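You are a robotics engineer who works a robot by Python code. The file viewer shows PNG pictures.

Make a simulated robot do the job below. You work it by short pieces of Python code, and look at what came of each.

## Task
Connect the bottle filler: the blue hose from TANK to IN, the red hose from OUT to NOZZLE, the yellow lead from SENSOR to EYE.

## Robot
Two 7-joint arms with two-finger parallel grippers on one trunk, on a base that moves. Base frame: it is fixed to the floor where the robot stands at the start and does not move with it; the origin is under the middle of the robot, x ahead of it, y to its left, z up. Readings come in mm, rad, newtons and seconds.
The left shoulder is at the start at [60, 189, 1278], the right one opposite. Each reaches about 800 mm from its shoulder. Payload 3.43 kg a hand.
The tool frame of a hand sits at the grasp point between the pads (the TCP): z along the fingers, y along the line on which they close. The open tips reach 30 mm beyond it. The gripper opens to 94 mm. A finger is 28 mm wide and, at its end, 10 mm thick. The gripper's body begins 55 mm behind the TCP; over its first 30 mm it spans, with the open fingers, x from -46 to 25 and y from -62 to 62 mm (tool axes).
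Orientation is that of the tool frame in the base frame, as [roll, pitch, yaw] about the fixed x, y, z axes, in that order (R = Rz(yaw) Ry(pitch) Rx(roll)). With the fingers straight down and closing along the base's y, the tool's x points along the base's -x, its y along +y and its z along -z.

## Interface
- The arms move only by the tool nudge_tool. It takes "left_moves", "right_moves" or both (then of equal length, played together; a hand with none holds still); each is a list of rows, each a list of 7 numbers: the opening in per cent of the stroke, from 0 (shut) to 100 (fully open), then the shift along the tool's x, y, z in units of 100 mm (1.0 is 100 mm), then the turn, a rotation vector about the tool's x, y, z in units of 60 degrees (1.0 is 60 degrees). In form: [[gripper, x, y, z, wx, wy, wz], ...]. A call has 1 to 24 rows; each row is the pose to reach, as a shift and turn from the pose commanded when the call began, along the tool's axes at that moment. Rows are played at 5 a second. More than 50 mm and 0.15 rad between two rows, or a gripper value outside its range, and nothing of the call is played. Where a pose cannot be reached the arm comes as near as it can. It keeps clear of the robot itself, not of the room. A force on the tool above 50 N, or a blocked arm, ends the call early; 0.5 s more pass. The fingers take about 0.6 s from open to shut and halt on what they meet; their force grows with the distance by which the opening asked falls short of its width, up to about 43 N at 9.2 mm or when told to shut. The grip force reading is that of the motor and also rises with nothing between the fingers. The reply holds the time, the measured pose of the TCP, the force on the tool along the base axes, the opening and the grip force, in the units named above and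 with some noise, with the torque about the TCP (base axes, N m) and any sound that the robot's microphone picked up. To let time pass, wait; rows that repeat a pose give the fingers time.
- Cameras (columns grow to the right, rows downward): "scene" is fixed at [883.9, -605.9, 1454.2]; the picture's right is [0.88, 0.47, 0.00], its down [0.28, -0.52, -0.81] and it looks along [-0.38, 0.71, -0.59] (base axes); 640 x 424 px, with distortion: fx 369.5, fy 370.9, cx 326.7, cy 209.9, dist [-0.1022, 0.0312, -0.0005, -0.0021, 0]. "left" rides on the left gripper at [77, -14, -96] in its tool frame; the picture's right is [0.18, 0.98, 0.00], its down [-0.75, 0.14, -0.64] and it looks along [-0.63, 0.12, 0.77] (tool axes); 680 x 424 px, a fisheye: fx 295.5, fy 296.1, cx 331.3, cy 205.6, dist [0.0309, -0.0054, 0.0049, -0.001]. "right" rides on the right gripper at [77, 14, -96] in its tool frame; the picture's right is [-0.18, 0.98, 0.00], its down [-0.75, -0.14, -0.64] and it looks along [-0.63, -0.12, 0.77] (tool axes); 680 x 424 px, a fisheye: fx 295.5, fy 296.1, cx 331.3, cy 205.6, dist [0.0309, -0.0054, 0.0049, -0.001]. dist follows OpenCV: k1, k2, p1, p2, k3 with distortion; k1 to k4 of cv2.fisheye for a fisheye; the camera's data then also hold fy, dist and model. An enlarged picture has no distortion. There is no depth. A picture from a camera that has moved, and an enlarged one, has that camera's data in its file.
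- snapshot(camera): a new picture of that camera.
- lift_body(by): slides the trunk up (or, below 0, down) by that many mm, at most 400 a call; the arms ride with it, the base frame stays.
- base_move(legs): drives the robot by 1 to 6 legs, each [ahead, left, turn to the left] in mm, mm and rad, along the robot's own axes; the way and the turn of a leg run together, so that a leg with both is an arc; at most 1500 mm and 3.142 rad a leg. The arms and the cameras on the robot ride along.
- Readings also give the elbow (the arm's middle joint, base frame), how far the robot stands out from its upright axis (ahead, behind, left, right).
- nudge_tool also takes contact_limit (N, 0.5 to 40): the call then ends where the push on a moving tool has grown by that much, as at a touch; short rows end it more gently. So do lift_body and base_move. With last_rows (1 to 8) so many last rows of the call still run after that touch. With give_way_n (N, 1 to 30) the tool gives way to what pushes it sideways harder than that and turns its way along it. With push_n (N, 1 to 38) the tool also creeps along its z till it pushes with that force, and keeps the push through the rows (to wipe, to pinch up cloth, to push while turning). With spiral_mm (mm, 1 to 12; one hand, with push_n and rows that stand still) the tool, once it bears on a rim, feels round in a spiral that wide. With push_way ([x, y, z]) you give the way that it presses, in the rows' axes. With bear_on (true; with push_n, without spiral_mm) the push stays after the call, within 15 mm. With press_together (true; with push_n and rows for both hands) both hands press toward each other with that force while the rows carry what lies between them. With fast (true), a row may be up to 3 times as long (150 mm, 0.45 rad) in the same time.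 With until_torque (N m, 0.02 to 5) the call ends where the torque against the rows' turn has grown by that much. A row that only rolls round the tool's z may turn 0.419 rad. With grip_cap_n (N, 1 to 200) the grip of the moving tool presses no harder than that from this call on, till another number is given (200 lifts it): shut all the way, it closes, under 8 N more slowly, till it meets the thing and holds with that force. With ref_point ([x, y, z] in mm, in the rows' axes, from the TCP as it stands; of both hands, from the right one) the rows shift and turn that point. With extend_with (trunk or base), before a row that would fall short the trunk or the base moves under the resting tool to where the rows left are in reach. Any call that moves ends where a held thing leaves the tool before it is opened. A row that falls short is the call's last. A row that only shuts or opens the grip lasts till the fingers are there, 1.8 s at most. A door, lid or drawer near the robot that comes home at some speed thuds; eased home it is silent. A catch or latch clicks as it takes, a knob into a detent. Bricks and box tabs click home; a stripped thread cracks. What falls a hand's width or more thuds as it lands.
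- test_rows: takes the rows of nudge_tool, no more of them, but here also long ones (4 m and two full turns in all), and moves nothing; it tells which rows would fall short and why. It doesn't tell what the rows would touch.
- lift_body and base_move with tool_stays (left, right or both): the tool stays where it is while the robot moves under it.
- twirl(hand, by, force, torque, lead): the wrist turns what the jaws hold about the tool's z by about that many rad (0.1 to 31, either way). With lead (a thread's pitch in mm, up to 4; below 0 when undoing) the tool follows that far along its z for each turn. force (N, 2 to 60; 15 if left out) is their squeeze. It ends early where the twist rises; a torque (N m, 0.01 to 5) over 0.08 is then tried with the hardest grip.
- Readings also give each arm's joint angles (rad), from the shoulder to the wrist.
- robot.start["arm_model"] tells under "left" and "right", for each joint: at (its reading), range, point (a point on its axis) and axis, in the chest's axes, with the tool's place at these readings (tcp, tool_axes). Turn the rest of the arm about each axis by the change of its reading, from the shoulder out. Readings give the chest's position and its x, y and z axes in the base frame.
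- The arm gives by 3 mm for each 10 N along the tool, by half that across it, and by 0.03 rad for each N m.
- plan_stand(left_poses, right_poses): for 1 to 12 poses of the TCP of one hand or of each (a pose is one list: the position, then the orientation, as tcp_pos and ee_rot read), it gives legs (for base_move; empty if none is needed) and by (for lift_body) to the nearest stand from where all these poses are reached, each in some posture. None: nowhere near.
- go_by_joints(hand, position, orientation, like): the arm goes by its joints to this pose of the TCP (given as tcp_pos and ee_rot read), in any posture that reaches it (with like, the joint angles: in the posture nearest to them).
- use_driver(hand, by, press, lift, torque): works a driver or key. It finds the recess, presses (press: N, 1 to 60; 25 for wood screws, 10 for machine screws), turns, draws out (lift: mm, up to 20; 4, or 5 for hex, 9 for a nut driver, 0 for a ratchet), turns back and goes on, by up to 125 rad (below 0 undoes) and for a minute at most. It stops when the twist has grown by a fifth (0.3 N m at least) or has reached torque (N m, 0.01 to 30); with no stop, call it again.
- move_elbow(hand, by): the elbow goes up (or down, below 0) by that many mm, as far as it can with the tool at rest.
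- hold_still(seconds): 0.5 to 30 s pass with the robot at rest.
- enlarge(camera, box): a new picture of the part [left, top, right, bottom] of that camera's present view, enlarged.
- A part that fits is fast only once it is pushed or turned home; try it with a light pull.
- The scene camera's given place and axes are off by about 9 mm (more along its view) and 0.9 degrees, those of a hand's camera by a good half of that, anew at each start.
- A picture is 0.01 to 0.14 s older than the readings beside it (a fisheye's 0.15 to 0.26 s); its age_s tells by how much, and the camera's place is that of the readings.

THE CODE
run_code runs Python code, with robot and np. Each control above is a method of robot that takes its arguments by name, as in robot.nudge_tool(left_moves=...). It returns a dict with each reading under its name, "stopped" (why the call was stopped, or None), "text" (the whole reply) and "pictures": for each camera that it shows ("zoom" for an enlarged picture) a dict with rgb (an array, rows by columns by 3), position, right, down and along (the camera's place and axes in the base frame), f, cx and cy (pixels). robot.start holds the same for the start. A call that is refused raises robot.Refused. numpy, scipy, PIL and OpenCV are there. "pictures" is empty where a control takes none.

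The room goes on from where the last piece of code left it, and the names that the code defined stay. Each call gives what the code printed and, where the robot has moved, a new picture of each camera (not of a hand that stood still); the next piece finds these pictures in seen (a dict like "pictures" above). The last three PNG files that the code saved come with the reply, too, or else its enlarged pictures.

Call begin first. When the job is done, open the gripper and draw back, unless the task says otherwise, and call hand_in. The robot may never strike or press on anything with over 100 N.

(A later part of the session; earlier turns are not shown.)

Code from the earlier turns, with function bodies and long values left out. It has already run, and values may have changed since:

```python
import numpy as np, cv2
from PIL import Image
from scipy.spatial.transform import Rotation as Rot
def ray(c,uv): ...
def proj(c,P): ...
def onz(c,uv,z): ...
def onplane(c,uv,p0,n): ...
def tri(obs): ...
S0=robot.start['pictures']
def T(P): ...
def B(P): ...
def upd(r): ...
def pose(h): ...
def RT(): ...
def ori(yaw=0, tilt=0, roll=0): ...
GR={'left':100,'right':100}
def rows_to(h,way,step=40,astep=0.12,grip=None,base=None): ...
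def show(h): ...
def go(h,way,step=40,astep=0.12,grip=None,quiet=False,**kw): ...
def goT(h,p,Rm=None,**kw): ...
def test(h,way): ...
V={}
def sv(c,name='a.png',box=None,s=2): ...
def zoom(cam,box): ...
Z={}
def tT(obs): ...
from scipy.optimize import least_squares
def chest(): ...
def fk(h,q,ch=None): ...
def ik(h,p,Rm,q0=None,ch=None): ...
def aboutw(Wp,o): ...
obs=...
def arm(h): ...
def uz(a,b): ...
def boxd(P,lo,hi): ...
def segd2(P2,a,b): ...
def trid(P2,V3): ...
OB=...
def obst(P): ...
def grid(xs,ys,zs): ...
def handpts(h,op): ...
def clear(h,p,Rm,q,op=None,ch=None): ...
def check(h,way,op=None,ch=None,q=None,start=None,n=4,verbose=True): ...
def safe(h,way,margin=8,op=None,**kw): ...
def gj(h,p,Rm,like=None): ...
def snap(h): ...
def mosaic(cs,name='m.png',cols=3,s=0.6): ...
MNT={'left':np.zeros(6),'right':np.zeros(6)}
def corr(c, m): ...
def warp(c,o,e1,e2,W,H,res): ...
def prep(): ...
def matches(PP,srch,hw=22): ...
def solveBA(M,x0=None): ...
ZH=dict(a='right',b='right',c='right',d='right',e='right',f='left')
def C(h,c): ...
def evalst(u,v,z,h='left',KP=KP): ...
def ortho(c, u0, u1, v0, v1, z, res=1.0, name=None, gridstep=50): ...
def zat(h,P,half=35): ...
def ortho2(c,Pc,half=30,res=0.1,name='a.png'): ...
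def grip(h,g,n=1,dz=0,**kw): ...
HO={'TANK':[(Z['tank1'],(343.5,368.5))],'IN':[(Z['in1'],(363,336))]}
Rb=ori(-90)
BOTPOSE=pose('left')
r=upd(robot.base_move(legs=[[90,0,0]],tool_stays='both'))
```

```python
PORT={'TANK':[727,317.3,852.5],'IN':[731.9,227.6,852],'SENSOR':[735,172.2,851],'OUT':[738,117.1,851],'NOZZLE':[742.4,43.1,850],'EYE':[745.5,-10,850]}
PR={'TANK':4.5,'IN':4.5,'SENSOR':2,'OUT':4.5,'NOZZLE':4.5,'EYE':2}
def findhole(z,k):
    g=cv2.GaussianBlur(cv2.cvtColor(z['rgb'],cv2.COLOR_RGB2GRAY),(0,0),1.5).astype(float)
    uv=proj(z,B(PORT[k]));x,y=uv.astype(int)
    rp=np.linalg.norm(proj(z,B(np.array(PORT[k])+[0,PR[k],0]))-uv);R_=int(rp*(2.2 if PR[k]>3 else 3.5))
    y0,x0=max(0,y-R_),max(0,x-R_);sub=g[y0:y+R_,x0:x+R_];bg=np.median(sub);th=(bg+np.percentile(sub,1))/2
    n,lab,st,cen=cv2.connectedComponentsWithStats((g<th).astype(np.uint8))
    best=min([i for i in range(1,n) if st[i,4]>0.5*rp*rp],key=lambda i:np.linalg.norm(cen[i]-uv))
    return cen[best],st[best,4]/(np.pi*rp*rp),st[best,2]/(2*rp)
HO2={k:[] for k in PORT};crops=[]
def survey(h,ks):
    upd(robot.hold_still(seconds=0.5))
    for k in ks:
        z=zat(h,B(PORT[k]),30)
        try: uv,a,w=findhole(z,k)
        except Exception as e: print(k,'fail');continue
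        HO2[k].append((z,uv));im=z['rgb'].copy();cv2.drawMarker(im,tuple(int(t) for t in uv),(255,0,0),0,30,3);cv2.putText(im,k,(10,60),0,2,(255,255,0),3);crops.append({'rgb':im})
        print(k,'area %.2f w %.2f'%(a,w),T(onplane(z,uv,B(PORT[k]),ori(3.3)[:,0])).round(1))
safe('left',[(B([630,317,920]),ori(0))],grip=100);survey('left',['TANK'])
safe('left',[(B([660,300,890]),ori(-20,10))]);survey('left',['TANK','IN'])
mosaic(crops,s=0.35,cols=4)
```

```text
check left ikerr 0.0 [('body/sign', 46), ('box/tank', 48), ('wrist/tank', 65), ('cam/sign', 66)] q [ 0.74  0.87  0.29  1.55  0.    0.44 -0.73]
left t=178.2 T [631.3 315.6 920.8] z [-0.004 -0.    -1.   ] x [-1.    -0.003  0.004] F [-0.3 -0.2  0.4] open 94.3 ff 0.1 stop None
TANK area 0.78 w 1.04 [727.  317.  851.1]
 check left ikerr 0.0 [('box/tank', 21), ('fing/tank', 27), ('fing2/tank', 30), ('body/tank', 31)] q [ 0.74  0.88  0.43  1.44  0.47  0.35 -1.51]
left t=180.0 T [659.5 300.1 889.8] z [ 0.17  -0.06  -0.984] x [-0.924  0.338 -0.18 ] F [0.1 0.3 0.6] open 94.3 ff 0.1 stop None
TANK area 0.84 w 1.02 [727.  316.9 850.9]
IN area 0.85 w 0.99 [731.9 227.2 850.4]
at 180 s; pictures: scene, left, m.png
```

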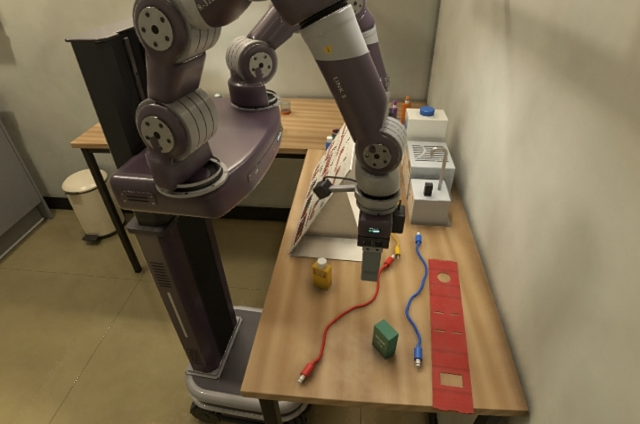

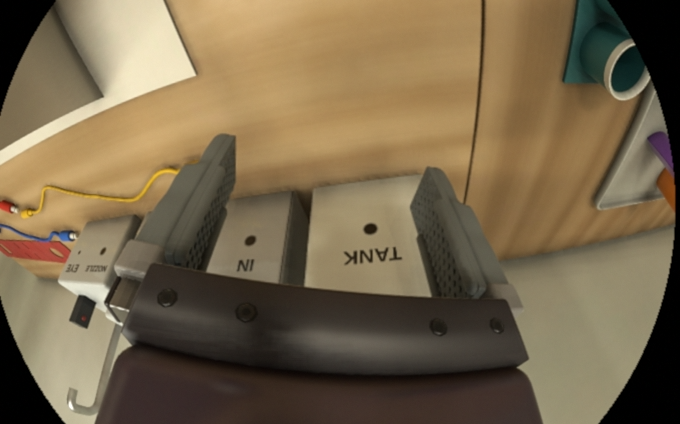

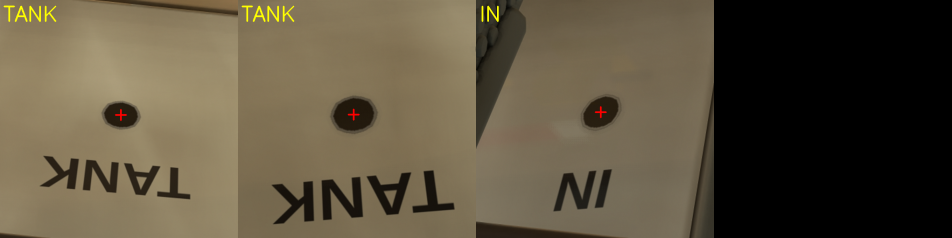

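```python
for k in PORT: PORT[k][2]=850.6
crops=[]
safe('left',[(B([670,270,900]),ori(-35)),(B([680,225,900]),ori(-45))]);survey('left',['IN','SENSOR'])
safe('left',[(B([690,160,900]),ori(-45))]);survey('left',['SENSOR','OUT'])
safe('left',[(B([692,75,900]),ori(-45))]);survey('left',['OUT','NOZZLE'])
safe('left',[(B([700,10,895]),ori(-15))]);survey('left',['NOZZLE','EYE'])
mosaic(crops,s=0.35,cols=4);arm('left')
```

```text
check left ikerr 0.0 [('body/tank', -8), ('fing2/tank', -2), ('fing/fill', 1), ('fing2/fill', 1)] q [ 0.49  0.86  0.37  1.52  0.    0.39 -1.26]
Traceback (most recent call last):
  File "code52", line 4, in <module>
    safe('left',[(B([670,270,900]),ori(-35)),(B([680,225,900]),ori(-45))]);survey('left',['IN','SENSOR'])
    ~~~~^^^^^^^^^^^^^^^^^^^^^^^^^^^^^^^^^^^^^^^^^^^^^^^^^^^^^^^^^^^^^^^^^^
  File "code28", line 50, in safe
    if d<margin or e>2: raise RuntimeError('not safe: %.0f %.1f'%(d,e))
                        ^^^^^^^^^^^^^^^^^^^^^^^^^^^^^^^^^^^^^^^^^^^^^^^
RuntimeError: not safe: -8 0.0
at 180 s; pictures: none, as the robot has not moved
```

```python
grip('left',70)
safe('left',[(B([662,270,900]),ori(-15)),(B([672,215,900]),ori(-15)),(B([685,195,900]),ori(-15))]);survey('left',['IN','SENSOR'])
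safe('left',[(B([695,140,895]),ori(-10))]);survey('left',['SENSOR','OUT'])
safe('left',[(B([695,75,895]),ori(-10))]);survey('left',['OUT','NOZZLE'])
safe('left',[(B([700,10,895]),ori(0))]);survey('left',['NOZZLE','EYE'])
mosaic(crops,s=0.35,cols=4);arm('left')
```

```text
left t=181.0 T [659.5 299.7 889.8] z [ 0.167 -0.061 -0.984] x [-0.925  0.335 -0.178] F [ 0.4  0.1 -0.9] open 66.0 ff 0.1 stop None
 check left ikerr 0.0 [('cam/sign', 1), ('box/tank', 9), ('body/tank', 15), ('fing2/fill', 20)] q [ 0.42  0.84  0.38  1.56  0.    0.36 -0.67]
Traceback (most recent call last):
  File "code53", line 3, in <module>
    safe('left',[(B([662,270,900]),ori(-15)),(B([672,215,900]),ori(-15)),(B([685,195,900]),ori(-15))]);survey('left',['IN','SENSOR'])
    ~~~~^^^^^^^^^^^^^^^^^^^^^^^^^^^^^^^^^^^^^^^^^^^^^^^^^^^^^^^^^^^^^^^^^^^^^^^^^^^^^^^^^^^^^^^^^^^^^^
  File "code28", line 50, in safe
    if d<margin or e>2: raise RuntimeError('not safe: %.0f %.1f'%(d,e))
                        ^^^^^^^^^^^^^^^^^^^^^^^^^^^^^^^^^^^^^^^^^^^^^^^
RuntimeError: not safe: 1 0.0
at 181 s; pictures: scene, left
```

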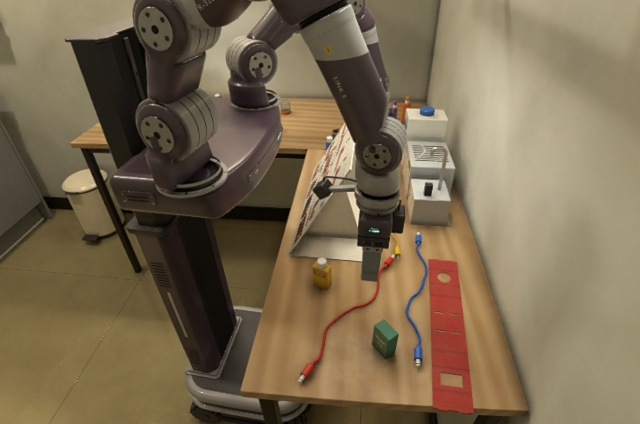

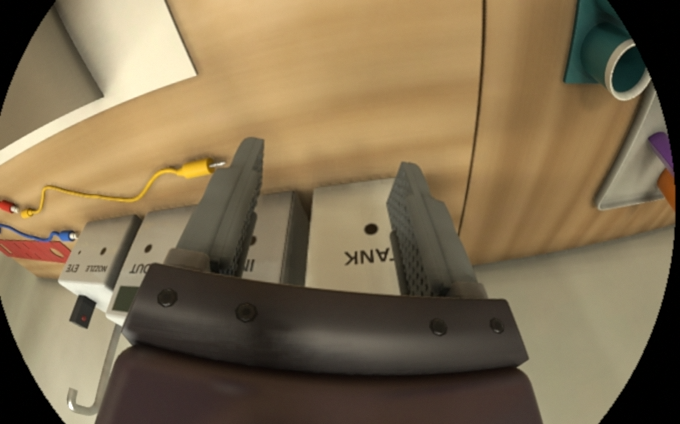

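```python
sc=S0['scene']
pts=[([583,-199.1,1067.2],(355,149)),([579.5,216,1062],(360,99)),([618.2,220.3,803],(369,174)),([607.3,285.9,882.6],(368.5,144)),([673.3,-207.5,809],(383.3,263)),([708,-159,807],(397.5,250)),([764.5,-104,809],(418.3,239)),([747,-451,809],(418,353))]
zs=zoom('scene',[310,150,430,290])
def overlay(z,P,col=(0,255,0),im=None):
    im=z['rgb'].copy() if im is None else im
    for uv in np.atleast_2d(proj(z,P)):
        if np.all(np.abs(uv)<3000): cv2.circle(im,(int(round(uv[0])),int(round(uv[1]))),2,col,-1)
    return im
pp=pts[2:]
s=least_squares(lambda m:np.r_[np.concatenate([proj(corr(sc,m),B(P))-uv for P,uv in pp+pts[1:2]])/0.7,m/[6,6,9,.012,.012,.012]],np.zeros(6));MNT['scene']=s.x;print(s.x,s.fun[:-6]*0.7)
p,Rm=pose('right');z=C('scene',zs)
im=None
for n,P in handpts('right',56.5).items(): im=overlay(z,p+P@Rm.T,im=im)
Image.fromarray(cv2.resize(im,None,fx=1.8,fy=1.8,interpolation=cv2.INTER_CUBIC)).save('a.png')
```

```text
[ 4.469  1.947  0.624 -0.005 -0.001  0.005] [-0.14  -0.203 -0.581 -0.224 -0.039 -0.539 -0.423  0.919 -0.179 -0.834  0.385  0.253  0.975  0.607]
at 181 s; pictures: a.png
```

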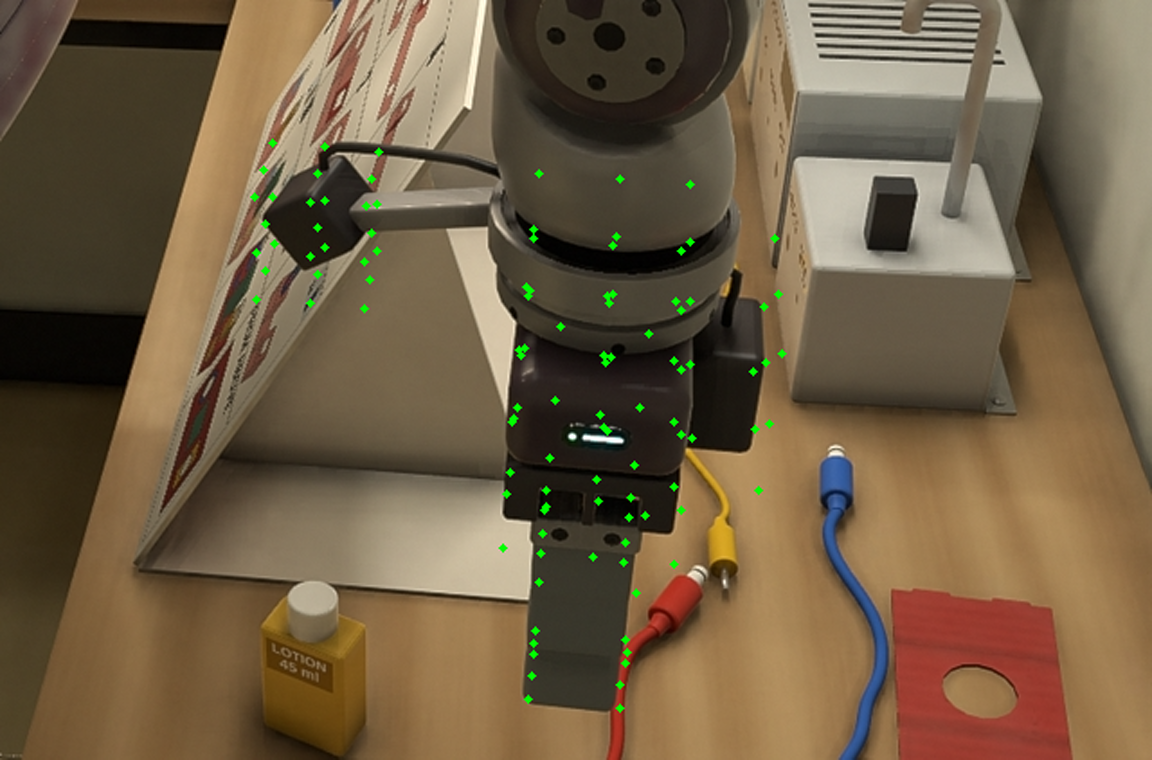

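```python
def handpts(h,op):
    s=-1 if h=='left' else 1
    cam=np.array([[x,s*14+y,z] for x,z in [(103,-104),(87,-128),(68,-104),(86,-86),(96,-117)] for y in (-15,0,15)],float)
    return {'fing':grid([-14,14],[-op/2-10,-op/2,op/2,op/2+10],[30,10])
     ,'fing2':grid([-14,14],[-op/2-15,op/2+15],[0,-25,-55]),'body':grid([-23,0,25],[-58,-30,0,30,58],[-55,-75,-100]),'box':grid([-46],[-23,0,23],[-55,-80,-108]),'cam':cam}
safe('left',[(B([660,275,880]),ori(-12,5)),(B([675,235,880]),ori(-10,0)),(B([690,200,880]),ori(-10))]);survey('left',['IN','SENSOR'])
safe('left',[(B([695,140,880]),ori(-10))]);survey('left',['SENSOR','OUT'])
safe('left',[(B([697,75,880]),ori(-10))]);survey('left',['OUT','NOZZLE'])
safe('left',[(B([700,10,880]),ori(0))]);survey('left',['NOZZLE','EYE'])
mosaic(crops,s=0.35,cols=4);arm('left')
```

```text
check left ikerr 0.0 [('body/tank', 9), ('box/tank', 10), ('box/fill', 18), ('fing2/fill', 19)] q [ 0.43  0.93  0.34  1.53  0.    0.35 -0.59]
left t=183.0 T [689.2 199.4 879.8] z [-0.003  0.001 -1.   ] x [-0.985  0.174  0.003] F [-0.2 -0.2  0.5] open 66.0 ff 0.0 stop None
IN area 0.74 w 1.04 [731.9 227.4 851.6]
SENSOR area 0.94 w 1.19 [735.  172.4 851.2]
 check left ikerr 0.0 [('fing2/fill', 14), ('fing/fill', 15), ('box/fill', 18), ('body/fill', 18)] q [ 0.29  0.91  0.33  1.61  0.    0.29 -0.45]
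left t=184.4 T [696.6 138.9 879.8] z [ 0.009  0.003 -1.   ] x [-0.985  0.171 -0.008] F [-0.5  0.2 -0.1] open 66.0 ff 0.0 stop None
SENSOR area 0.93 w 1.18 [735.  171.5 849.2]
OUT area 0.72 w 1.02 [738.1 115.9 849.1]
 check left ikerr 0.0 [('fing2/fill', 12), ('fing/fill', 13), ('box/fill', 18), ('body/fill', 18)] q [ 0.13  0.89  0.35  1.64  0.    0.26 -0.29]
left t=185.8 T [695.8  77.5 880.9] z [-0.005  0.005 -1.   ] x [-0.984  0.179  0.006] F [-0.2 -0.2 -0.2] open 66.0 ff 0.1 stop None
OUT area 0.28 w 0.54 [738.1 114.8 849.6]
NOZZLE area 0.72 w 1.02 [742.4  42.3 849.7]
 check left ikerr 0.0 [('fing2/fill', 14), ('fing/fill', 15), ('body/fill', 19), ('box/fill', 25)] q [-0.04  0.89  0.36  1.63  0.    0.26  0.06]
left t=187.3 T [698.6  10.6 879.8] z [ 0.004 -0.005 -1.   ] x [-1.    -0.003 -0.004] F [1.  0.3 0.5] open 66.0 ff 0.1 stop None
NOZZLE area 0.77 w 1.05 [742.3  44.8 850.2]
EYE area 0.96 w 1.20 [745.4  -7.7 849.8]
left q [-0.044  0.873  0.368  1.644  0.023  0.25   0.042]
[[312.0, 33.0, 1219.0], [434.0, 25.0, 1321.0], [595.0, 15.0, 1340.0], [650.0, 12.0, 1265.0], [697.0, 9.0, 1087.0]]
at 188 s; pictures: scene, left, m.png
```

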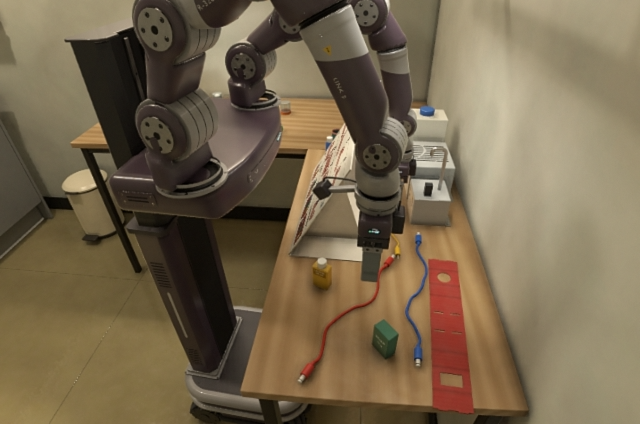

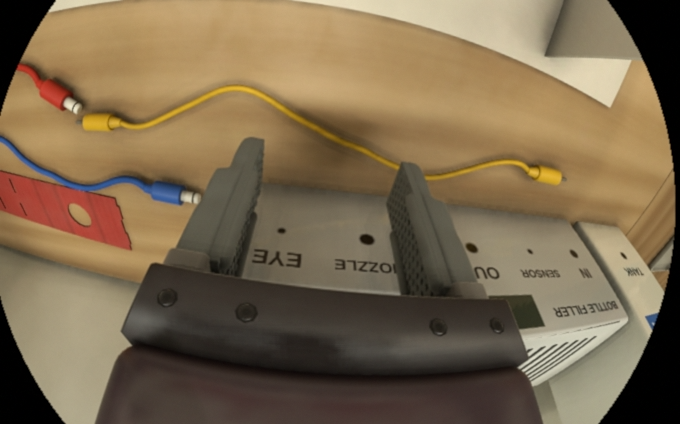

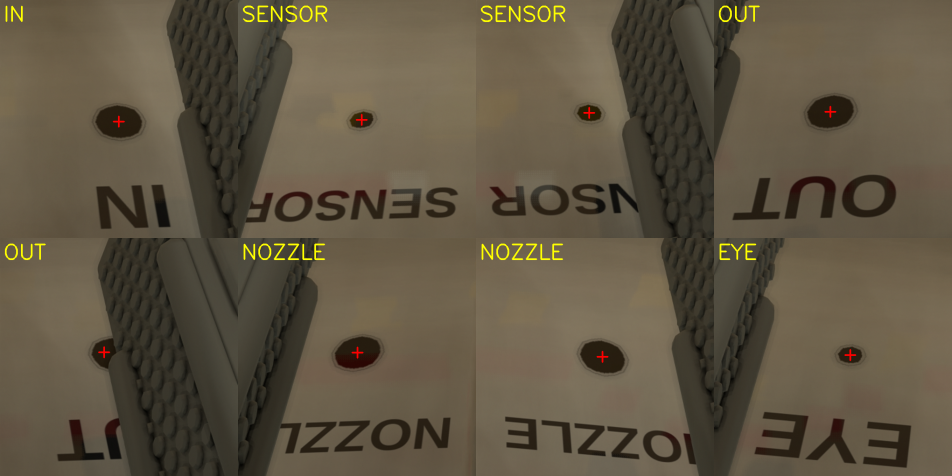

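```python
HO2['OUT'].pop()
for k in PORT: print(k,tT(HO2[k]+(HO[k] if k!='EYE' else HO[k][:1])))
PORT={'TANK':[727,317,851],'IN':[731.9,227.4,850.8],'SENSOR':[735,172,850.3],'OUT':[738,116.5,850],'NOZZLE':[742.4,43.5,850],'EYE':[745.4,-8.3,850]}
MY=3.25
w=[(B([705,-70,890]),ori(10)),(B([735,-110,890]),ori(50,5)),(B([762,-118,880]),ori(86,20))]
print(test('left',w))
safe('left',w,grip=40,op=66,astep=0.12);arm('left')
upd(robot.hold_still(seconds=0.5))
z=zat('left',B([764.5,-104,809]),50);Z['p']=z
_=ortho2(z,[764.5,-104,809])
```

```text
TANK (array([727.1, 317.1, 851.8]), array([0.6, 0.8, 1.9, 1.7, 1. ]))
IN (array([731.9, 227.6, 851.5]), array([1. , 0.2, 2. , 0.9, 1.4, 0.7, 1.2]))
SENSOR (array([735.1, 172. , 850.4]), array([0.5, 1.1, 1.4, 1. , 0.9]))
OUT (array([737.9, 116.9, 850.1]), array([1. , 1.1, 0.7, 1. ]))
NOZZLE (array([741.8,  43.3, 850.6]), array([0.8, 1.3, 0.5, 1.5, 0.9]))
EYE (array([744.6,  -8. , 850.4]), array([0.3, 0.3]))
every row is in reach
 check left ikerr 0.0 [('box/eye', 25), ('fing/noz', 27), ('box/neck', 27), ('fing2/noz', 29)] q [-0.44  1.18  0.22  1.11 -0.45  0.82  2.3 ]
left t=191.9 T [ 764.  -116.9  880.4] z [ 0.023  0.341 -0.94 ] x [-0.07  -0.937 -0.342] F [-0.3  0.7  0.2] open 37.8 ff 0.0 stop None
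left q [-0.445  1.176  0.236  1.093 -0.442  0.824  2.293]
[[313.0, 33.0, 1219.0], [444.0, -33.0, 1280.0], [590.0, -105.0, 1271.0], [661.0, -140.0, 1221.0], [758.0, -189.0, 1073.0]]
at 192 s; pictures: scene, left, a.png
```

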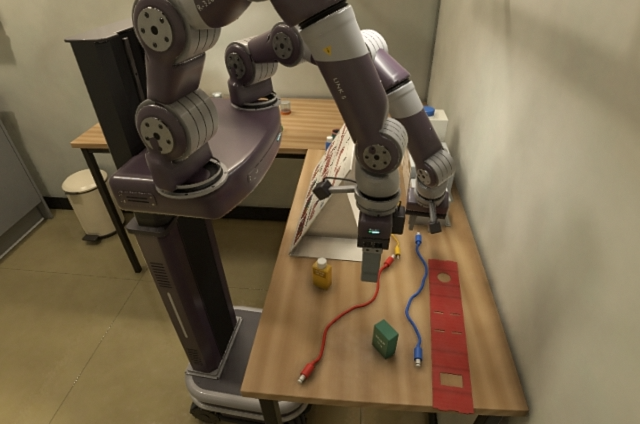

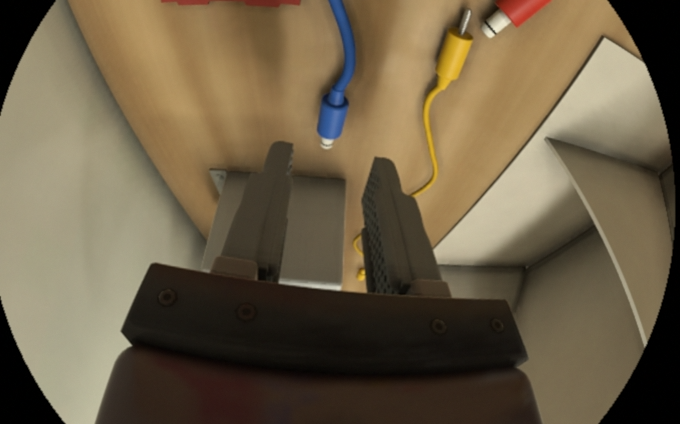

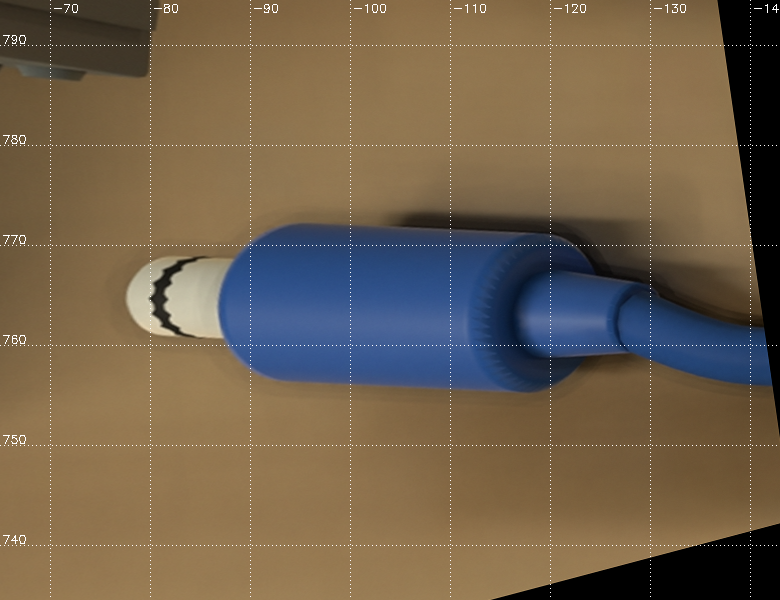

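```python
KL={'tank':([697,315,876],(3.3,21)),'tankpre':([675,315,876],(3.3,21)),'tank0':([665,330,880],(40,0)),'OUT':([716,116,873],(3.3,0)),'SENS':([712,171,873],(3.3,0))}
KR={'wait':([695,40,880],(-40,0)),'wait2':([695,-100,880],(-40,0)),'IN':([709,226,875],(3.3,10)),'INpre':([688,226,875],(3.3,10)),'NOZ':([720,43,875],(3.3,10)),'EYE':([722,-9,875],(3.3,10))}
for st in [(247,-80,1220),(247,40,1220)]:
    evalst(*st,h='left',KP=KL);evalst(*st,h='right',KP=KR)
```

```text
(247, -80, 1220)
   tank e0 q5 0.7 q6 0.26 wrist/tank 37
   tankpre e0 q5 0.8 q6 0.27 fore/sign 44
   tank0 e0 q5 0.0 q6 0.39 wrist/tank 21
   OUT e0 q5 0.0 q6 0.34 wrist/fill 54
   SENS e0 q5 0.0 q6 0.35 wrist/fill 55
(247, -80, 1220)
   wait e0 q5 -0.0 q6 0.65 wrist/neck 39
   wait2 e0 q5 -0.0 q6 0.40 fore/sign 67
   IN e34 q5 -0.2 q6 0.96 fore/sign 7
   INpre e24 q5 -0.2 q6 0.96 fore/sign -0
   NOZ e0 q5 -0.2 q6 0.48 wrist/neck 38
   EYE e0 q5 -0.2 q6 0.37 wrist/neck 38
(247, 40, 1220)
   tank e0 q5 -0.3 q6 -0.29 wrist/tank 37
   tankpre e0 q5 -0.2 q6 -0.34 fore/sign 49
   tank0 e0 q5 0.0 q6 0.24 wrist/tank 21
   OUT e0 q5 0.0 q6 0.39 wrist/fill 54
   SENS e0 q5 0.0 q6 0.34 wrist/fill 55
(247, 40, 1220)
   wait e0 q5 -0.0 q6 0.42 wrist/neck 39
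   wait2 e0 q5 -0.0 q6 0.30 fore/sign 68
   IN e0 q5 -0.2 q6 0.64 wrist/tank 23
   INpre e0 q5 -0.2 q6 0.58 fore/sign 21
   NOZ e0 q5 -0.3 q6 0.25 wrist/neck 38
   EYE e0 q5 -0.3 q6 0.19 wrist/neck 38
at 192 s; pictures: none, as the robot has not moved
```

```python
def dirv(psi): return np.array([np.cos(np.radians(psi)),np.sin(np.radians(psi)),0])
def pickpose(F,psi,tilt,s):
    a=np.radians(tilt);P=np.array([F[0],F[1],0.])-s*dirv(psi);P[2]=801+30*np.cos(a)+14*np.sin(a);return P,ori(psi,tilt)
def descend(h,P,Rm,g=34):
    safe(h,[(B(P+[0,0,9]),Rm)],grip=g,step=15)
    r=go(h,[(B(P+[0,0,-4]),Rm)],step=1.0,contact_limit=2.5)
    upd(robot.hold_still(seconds=0.5));show(h)
P,Rm=pickpose([764.4,-93.2],87.5,21,27.3);print(P)
descend('left',P,Rm)
z=zat('left',B([764,-104,809]),55);Z['p']=z
_=ortho2(z,[764.5,-104,809])
```

```text
[ 763.209 -120.474  834.025]
 check left ikerr 0.0 [('fing/noz', 60), ('box/noz', 67), ('fing2/noz', 70), ('box/eye', 71)] q [-0.45  1.31  0.21  0.99 -0.45  0.84  2.34]
left t=193.5 T [ 763.6 -118.7  842.1] z [ 0.013  0.357 -0.934] x [-0.038 -0.933 -0.357] F [ 0.8 -0.3 -0.8] open 32.0 ff 0.1 stop None
left t=196.3 T [ 762.2 -124.3  832.4] z [ 0.013  0.357 -0.934] x [-0.039 -0.933 -0.357] F [ 0.7  0.5 -0.3] open 32.0 ff 0.1 stop stopped in row 12 (left hand): the force on the tool changed by as much as was asked; the commanded pose now lies on the row's line, as far along as the tool got
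left t=196.8 T [ 762.2 -124.3  832.5] z [ 0.013  0.357 -0.934] x [-0.039 -0.933 -0.357] F [0.9 0.1 0.1] open 32.0 ff 0.0 stop None
at 197 s; pictures: scene, left, a.png
```

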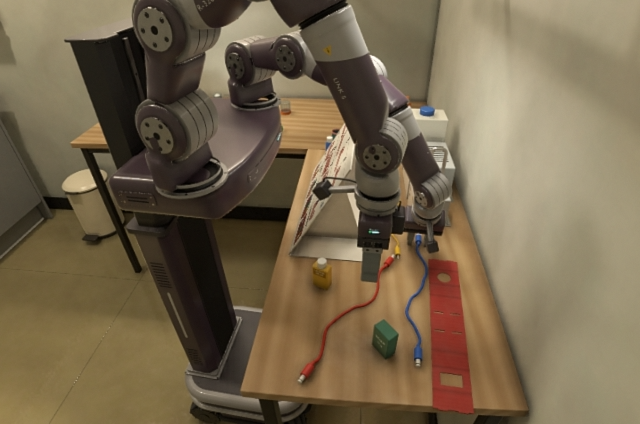

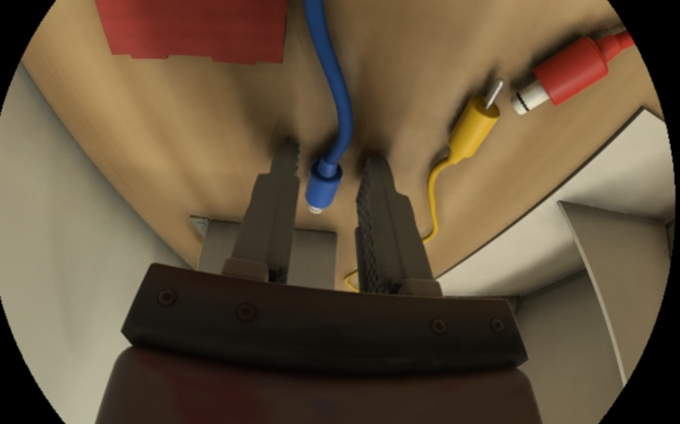

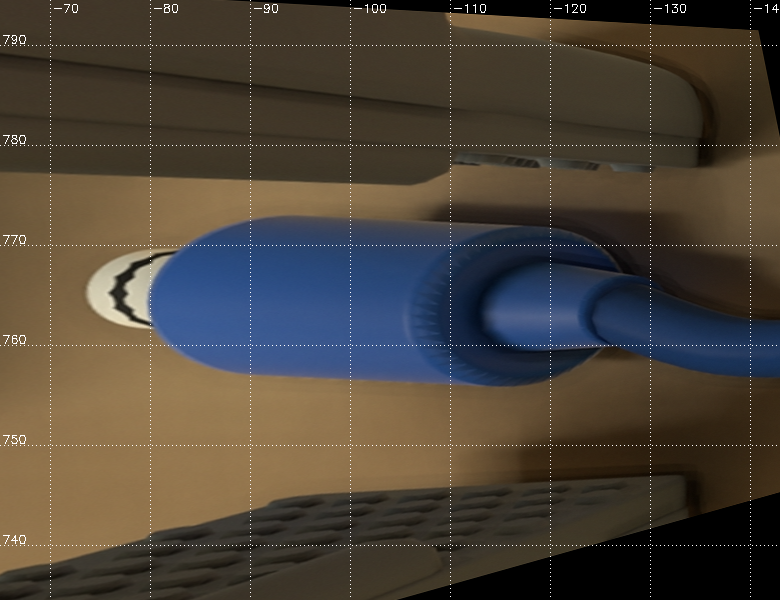

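```python
def rel(h,dT,n=1,rep=0,**kw):
    p,Rm=pose(h);d=Rm.T@B(dT)/100
    rows=[[GR[h],*[float(x) for x in d*(i+1)/n],0,0,0] for i in range(n)];rows+=[rows[-1]]*rep
    r=upd(robot.nudge_tool(**{h+'_moves':rows},**kw));return r
def fine(h,P,Rm=None,tol=0.6,it=4,gain=0.8):
    for i in range(it):
        p,R1=pose(h);e=B(P)-p;rv=np.zeros(3) if Rm is None else Rot.from_matrix(R1.T@Rm).as_rotvec()
        if np.linalg.norm(e)<tol and np.linalg.norm(rv)<0.008: break
        row=[GR[h],*[float(x) for x in gain*(R1.T@e)/100],*[float(x) for x in gain*rv/(np.pi/3)]]
        r=upd(robot.nudge_tool(**{h+'_moves':[row,row]}))
        if r['stopped']: print(r['text']);break
        print('   ',T(pose(h)[0]).round(1))
    show(h)
rel('left',[0,0,2.5]);show('left')
fine('left',[763.6,-118.8,834.5])
z=zat('left',B([764,-104,809]),55);Z['p']=z
_=ortho2(z,[764.5,-104,809])
```

```text
left t=197.3 T [ 761.8 -124.1  836.5] z [ 0.013  0.357 -0.934] x [-0.039 -0.933 -0.357] F [-0.7  0.7  0. ] open 32.0 ff 0.0 stop None
    [ 763.4 -117.5  833.3]
    [ 762.8 -119.7  836.1]
    [ 764.3 -119.7  833.6]
    [ 764.6 -119.1  833. ]
left t=199.9 T [ 764.6 -119.1  833. ] z [ 0.013  0.357 -0.934] x [-0.039 -0.933 -0.357] F [ 0.5 -1.   0.1] open 32.0 ff 0.0 stop None
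at 200 s; pictures: scene, left, a.png
```

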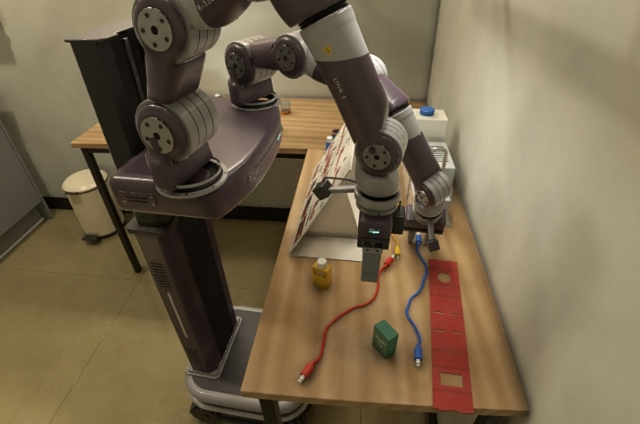

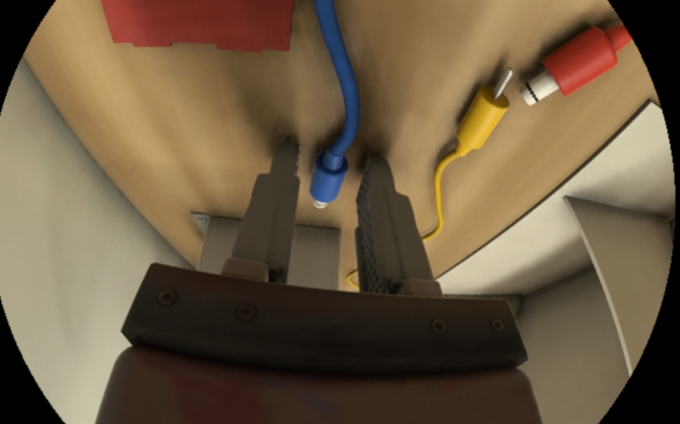

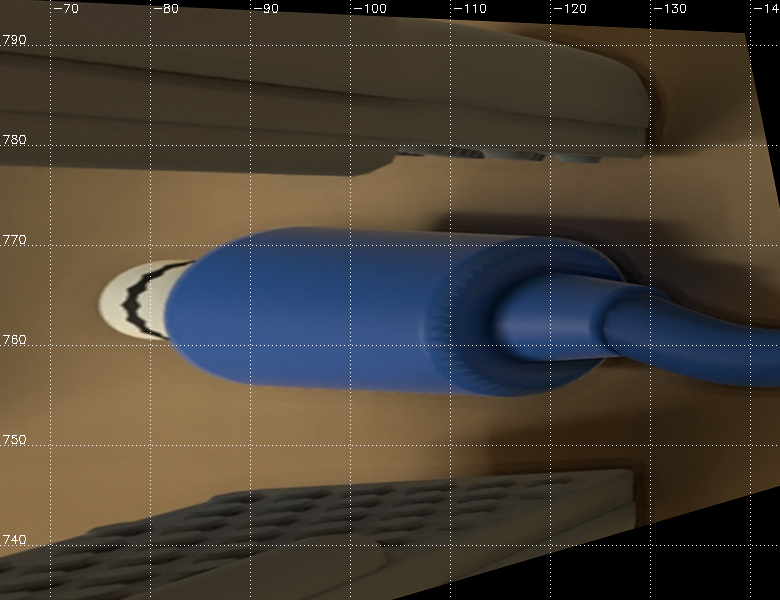

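```python
ZB=robot.enlarge(camera='left',box=[280,130,380,230])['pictures']['zoom']
grip('left',0,n=2)
ZA=robot.enlarge(camera='left',box=[280,130,380,230])['pictures']['zoom']
Image.fromarray(np.hstack([ZB['rgb'],ZA['rgb']])).save('a.png')
safe('right',[(B([720,-460,980]),ori(-45)),(B([750,-450,920]),ori(-92,5)),(B([750,-443,885]),ori(-92,10))],grip=36,op=56)
upd(robot.hold_still(seconds=0.5))
z=zat('right',B([747,-451,809]),60);Z['p2']=z
_=ortho2(z,[747,-451,809],name='b.png')
```

```text
left t=200.7 T [ 764.2 -119.   833. ] z [ 0.021  0.358 -0.933] x [-0.036 -0.933 -0.359] F [-0.3  0.4  0.1] open 14.7 ff 43.5 stop None
 check right ikerr 0.0 [('fing/green', -1), ('fing2/green', 3), ('body/green', 55), ('elbow/lamp', 61)] q [ 0.12  0.89  0.55  1.19 -0.36  0.53  1.77]
Traceback (most recent call last):
  File "code60", line 6, in <module>
    safe('right',[(B([720,-460,980]),ori(-45)),(B([750,-450,920]),ori(-92,5)),(B([750,-443,885]),ori(-92,10))],grip=36,op=56)
    ~~~~^^^^^^^^^^^^^^^^^^^^^^^^^^^^^^^^^^^^^^^^^^^^^^^^^^^^^^^^^^^^^^^^^^^^^^^^^^^^^^^^^^^^^^^^^^^^^^^^^^^^^^^^^^^^^^^^^^^^^
  File "code28", line 50, in safe
    if d<margin or e>2: raise RuntimeError('not safe: %.0f %.1f'%(d,e))
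                        ^^^^^^^^^^^^^^^^^^^^^^^^^^^^^^^^^^^^^^^^^^^^^^^
RuntimeError: not safe: -1 0.0
at 201 s; pictures: scene, left, a.png
```

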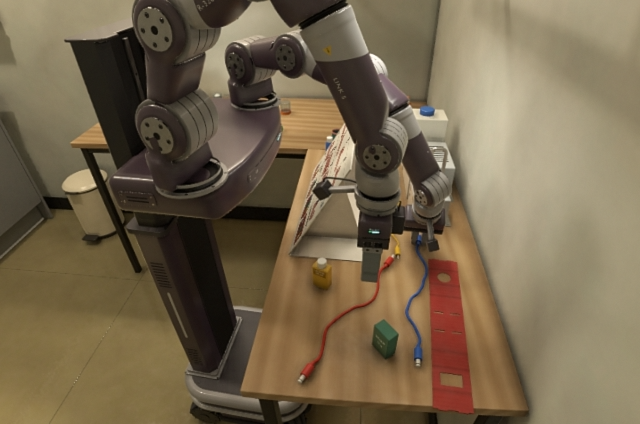

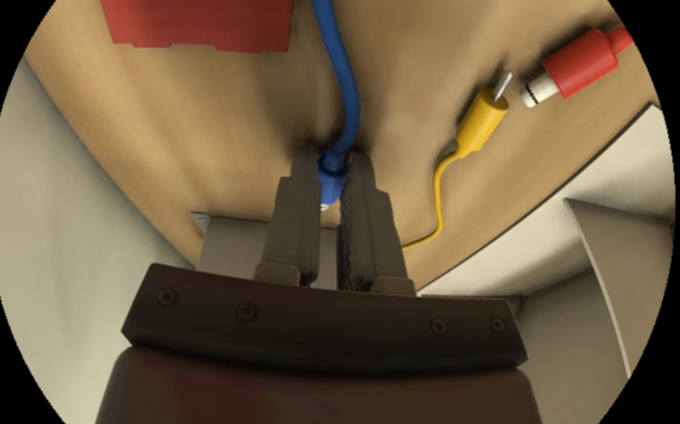

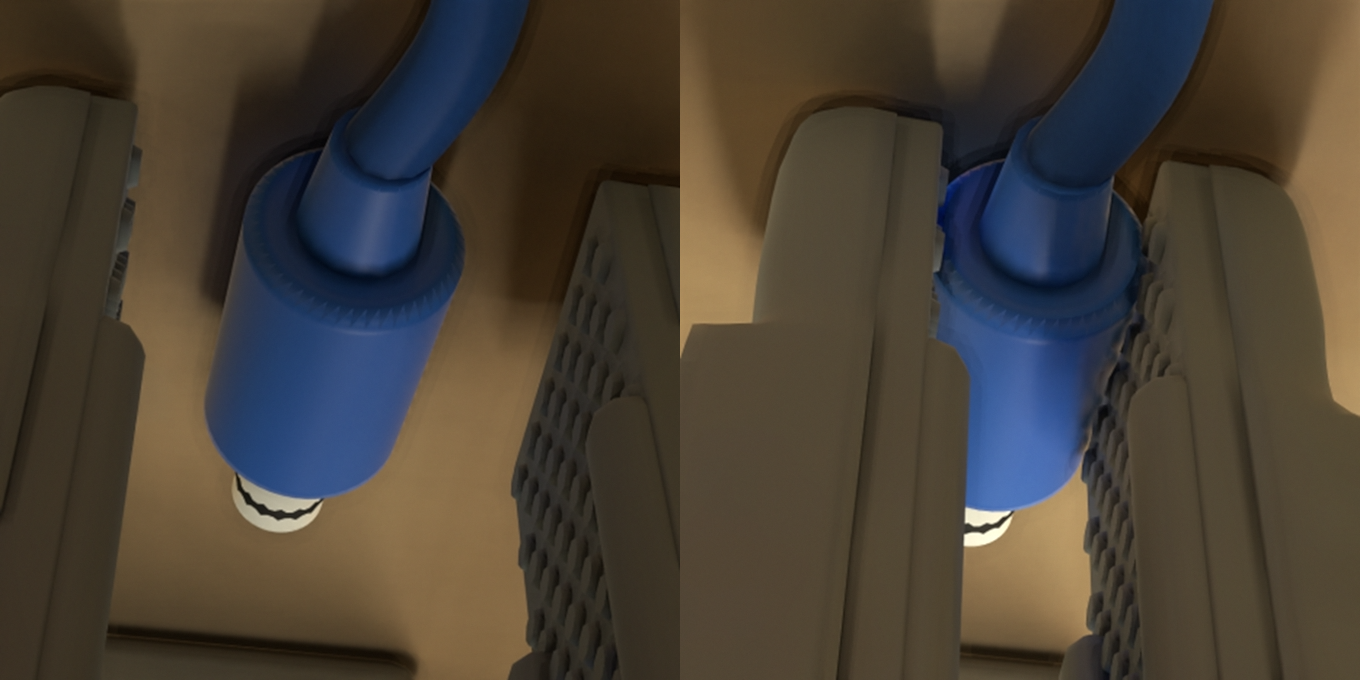

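```python
OB['green']=([654,-466,800],[703,-414,867])
safe('right',[(B([720,-460,980]),ori(-45)),(B([750,-450,920]),ori(-92,5)),(B([750,-443,885]),ori(-92,10))],grip=36,op=36)
upd(robot.hold_still(seconds=0.5))
z=zat('right',B([747,-451,809]),60);Z['p2']=z
_=ortho2(z,[747,-451,809],name='b.png')
```

```text
check right ikerr 0.0 [('fing/green', 18), ('fing2/green', 21), ('elbow/lamp', 61), ('upper/lamp', 62)] q [ 0.12  0.89  0.55  1.19 -0.36  0.53  1.77]
right t=204.8 T [ 749.4 -441.4  884.8] z [-0.002 -0.169 -0.986] x [ 0.031  0.985 -0.169] F [-0.3  0.   0.5] open 33.3 ff 0.0 stop None
at 205 s; pictures: scene, right, b.png
```

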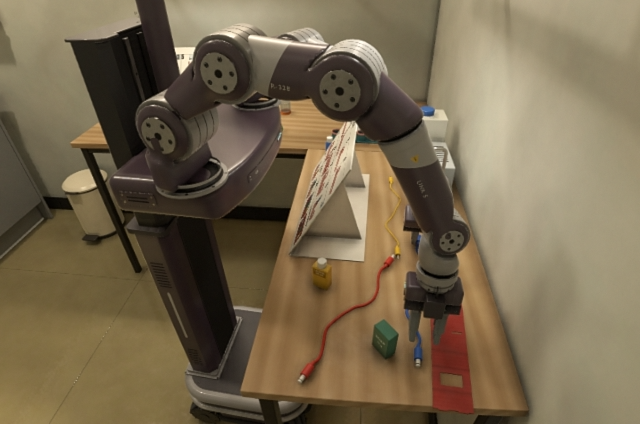

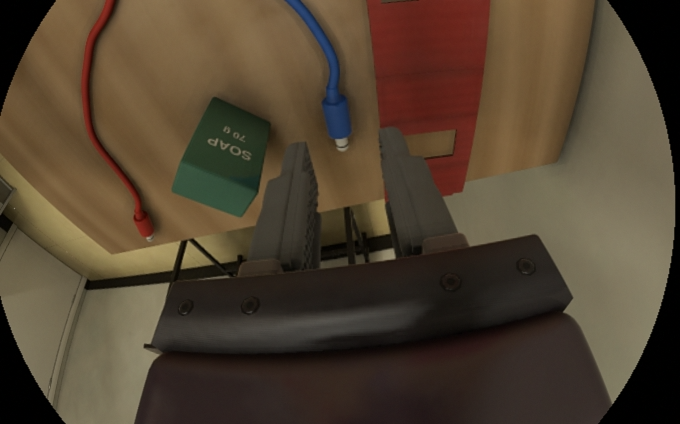

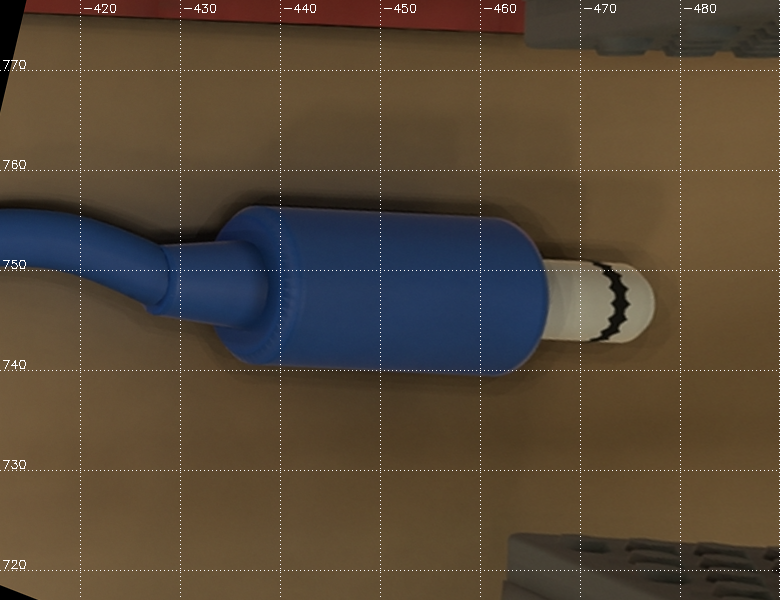

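```python
P,Rm=pickpose([747.3,-462.3],-92.8,10,23);print(P)
GR['right']=30
safe('right',[(B(P+[0,0,12]),Rm)],step=15)
fine('right',P+[0,0,7],Rm,tol=1.0,it=3,gain=0.6)
r=rel('right',[0,0,-11],n=11,contact_limit=2.5);upd(robot.hold_still(seconds=0.5));show('right')
z=zat('right',B([747,-451,809]),55);Z['p2']=z
_=ortho2(z,[747,-451,809],name='b.png')
```

```text
[ 748.424 -439.327  832.975]
 check right ikerr 0.0 [('fing2/green', 16), ('fing/green', 20), ('body/green', 30), ('box/green', 46)] q [ 0.11  1.    0.55  1.12 -0.38  0.49  1.83]
right t=206.5 T [ 749.6 -438.1  843.8] z [-0.014 -0.178 -0.984] x [ 0.049  0.983 -0.178] F [-0.1  0.  -0.5] open 28.3 ff 0.1 stop None
    [ 748.1 -440.   843. ]
    [ 748.  -439.1  841.7]
    [ 748.3 -439.6  840.2]
right t=208.3 T [ 748.3 -439.6  840.2] z [-0.006 -0.176 -0.984] x [ 0.049  0.983 -0.176] F [0.9 0.3 1.1] open 28.3 ff 0.1 stop None
right t=211.2 T [ 749.1 -439.7  833. ] z [-0.006 -0.176 -0.984] x [ 0.049  0.983 -0.176] F [-0.1  0.9  0.7] open 28.3 ff 0.0 stop None
at 211 s; pictures: scene, right, b.png
```

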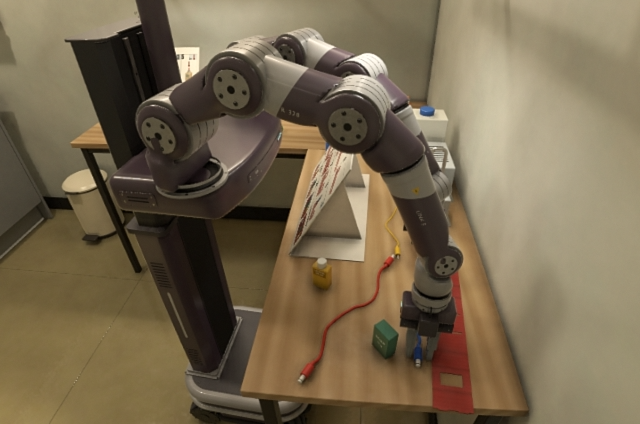

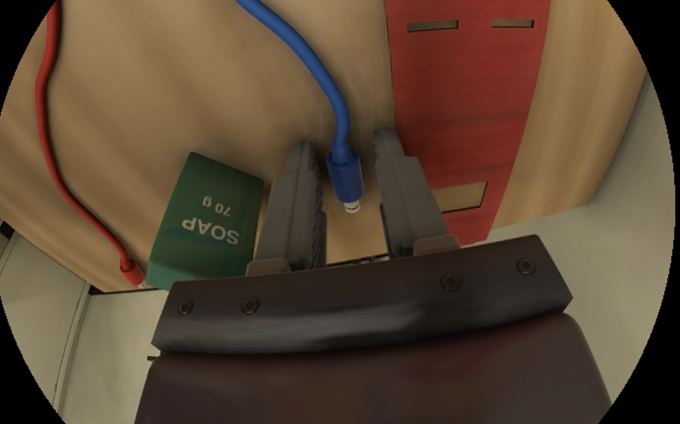

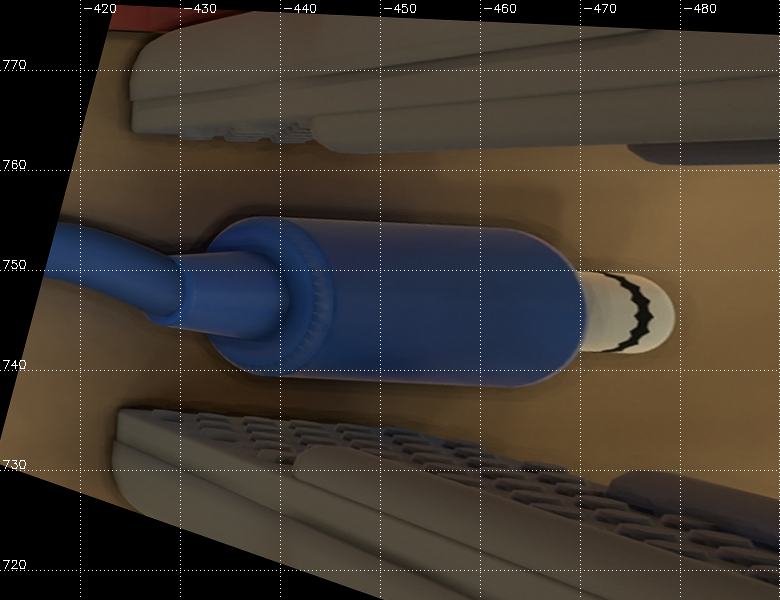

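```python
rel('right',[-2,0,0.5],rep=1);show('right')
r=rel('right',[0,0,-4],n=6,contact_limit=2.5);upd(robot.hold_still(seconds=0.5));show('right');print(r['stopped'])
ZB=robot.enlarge(camera='right',box=[295,130,395,230])['pictures']['zoom']
_=ortho2(C('right',ZB),[747,-451,809],name='b.png')
```

```text
right t=211.9 T [ 747.5 -440.3  832.2] z [-0.008 -0.175 -0.985] x [ 0.049  0.983 -0.175] F [ 1.   0.8 -0.7] open 28.3 ff 0.2 stop None
right t=213.7 T [ 748.4 -440.7  832.2] z [-0.008 -0.176 -0.984] x [ 0.049  0.983 -0.176] F [ 0.7 -0.5  1.3] open 28.2 ff 0.0 stop None
stopped in row 4 (right hand): the force on the tool changed by as much as was asked; the commanded pose now lies on the row's line, as far along as the tool got
at 214 s; pictures: scene, b.png
```

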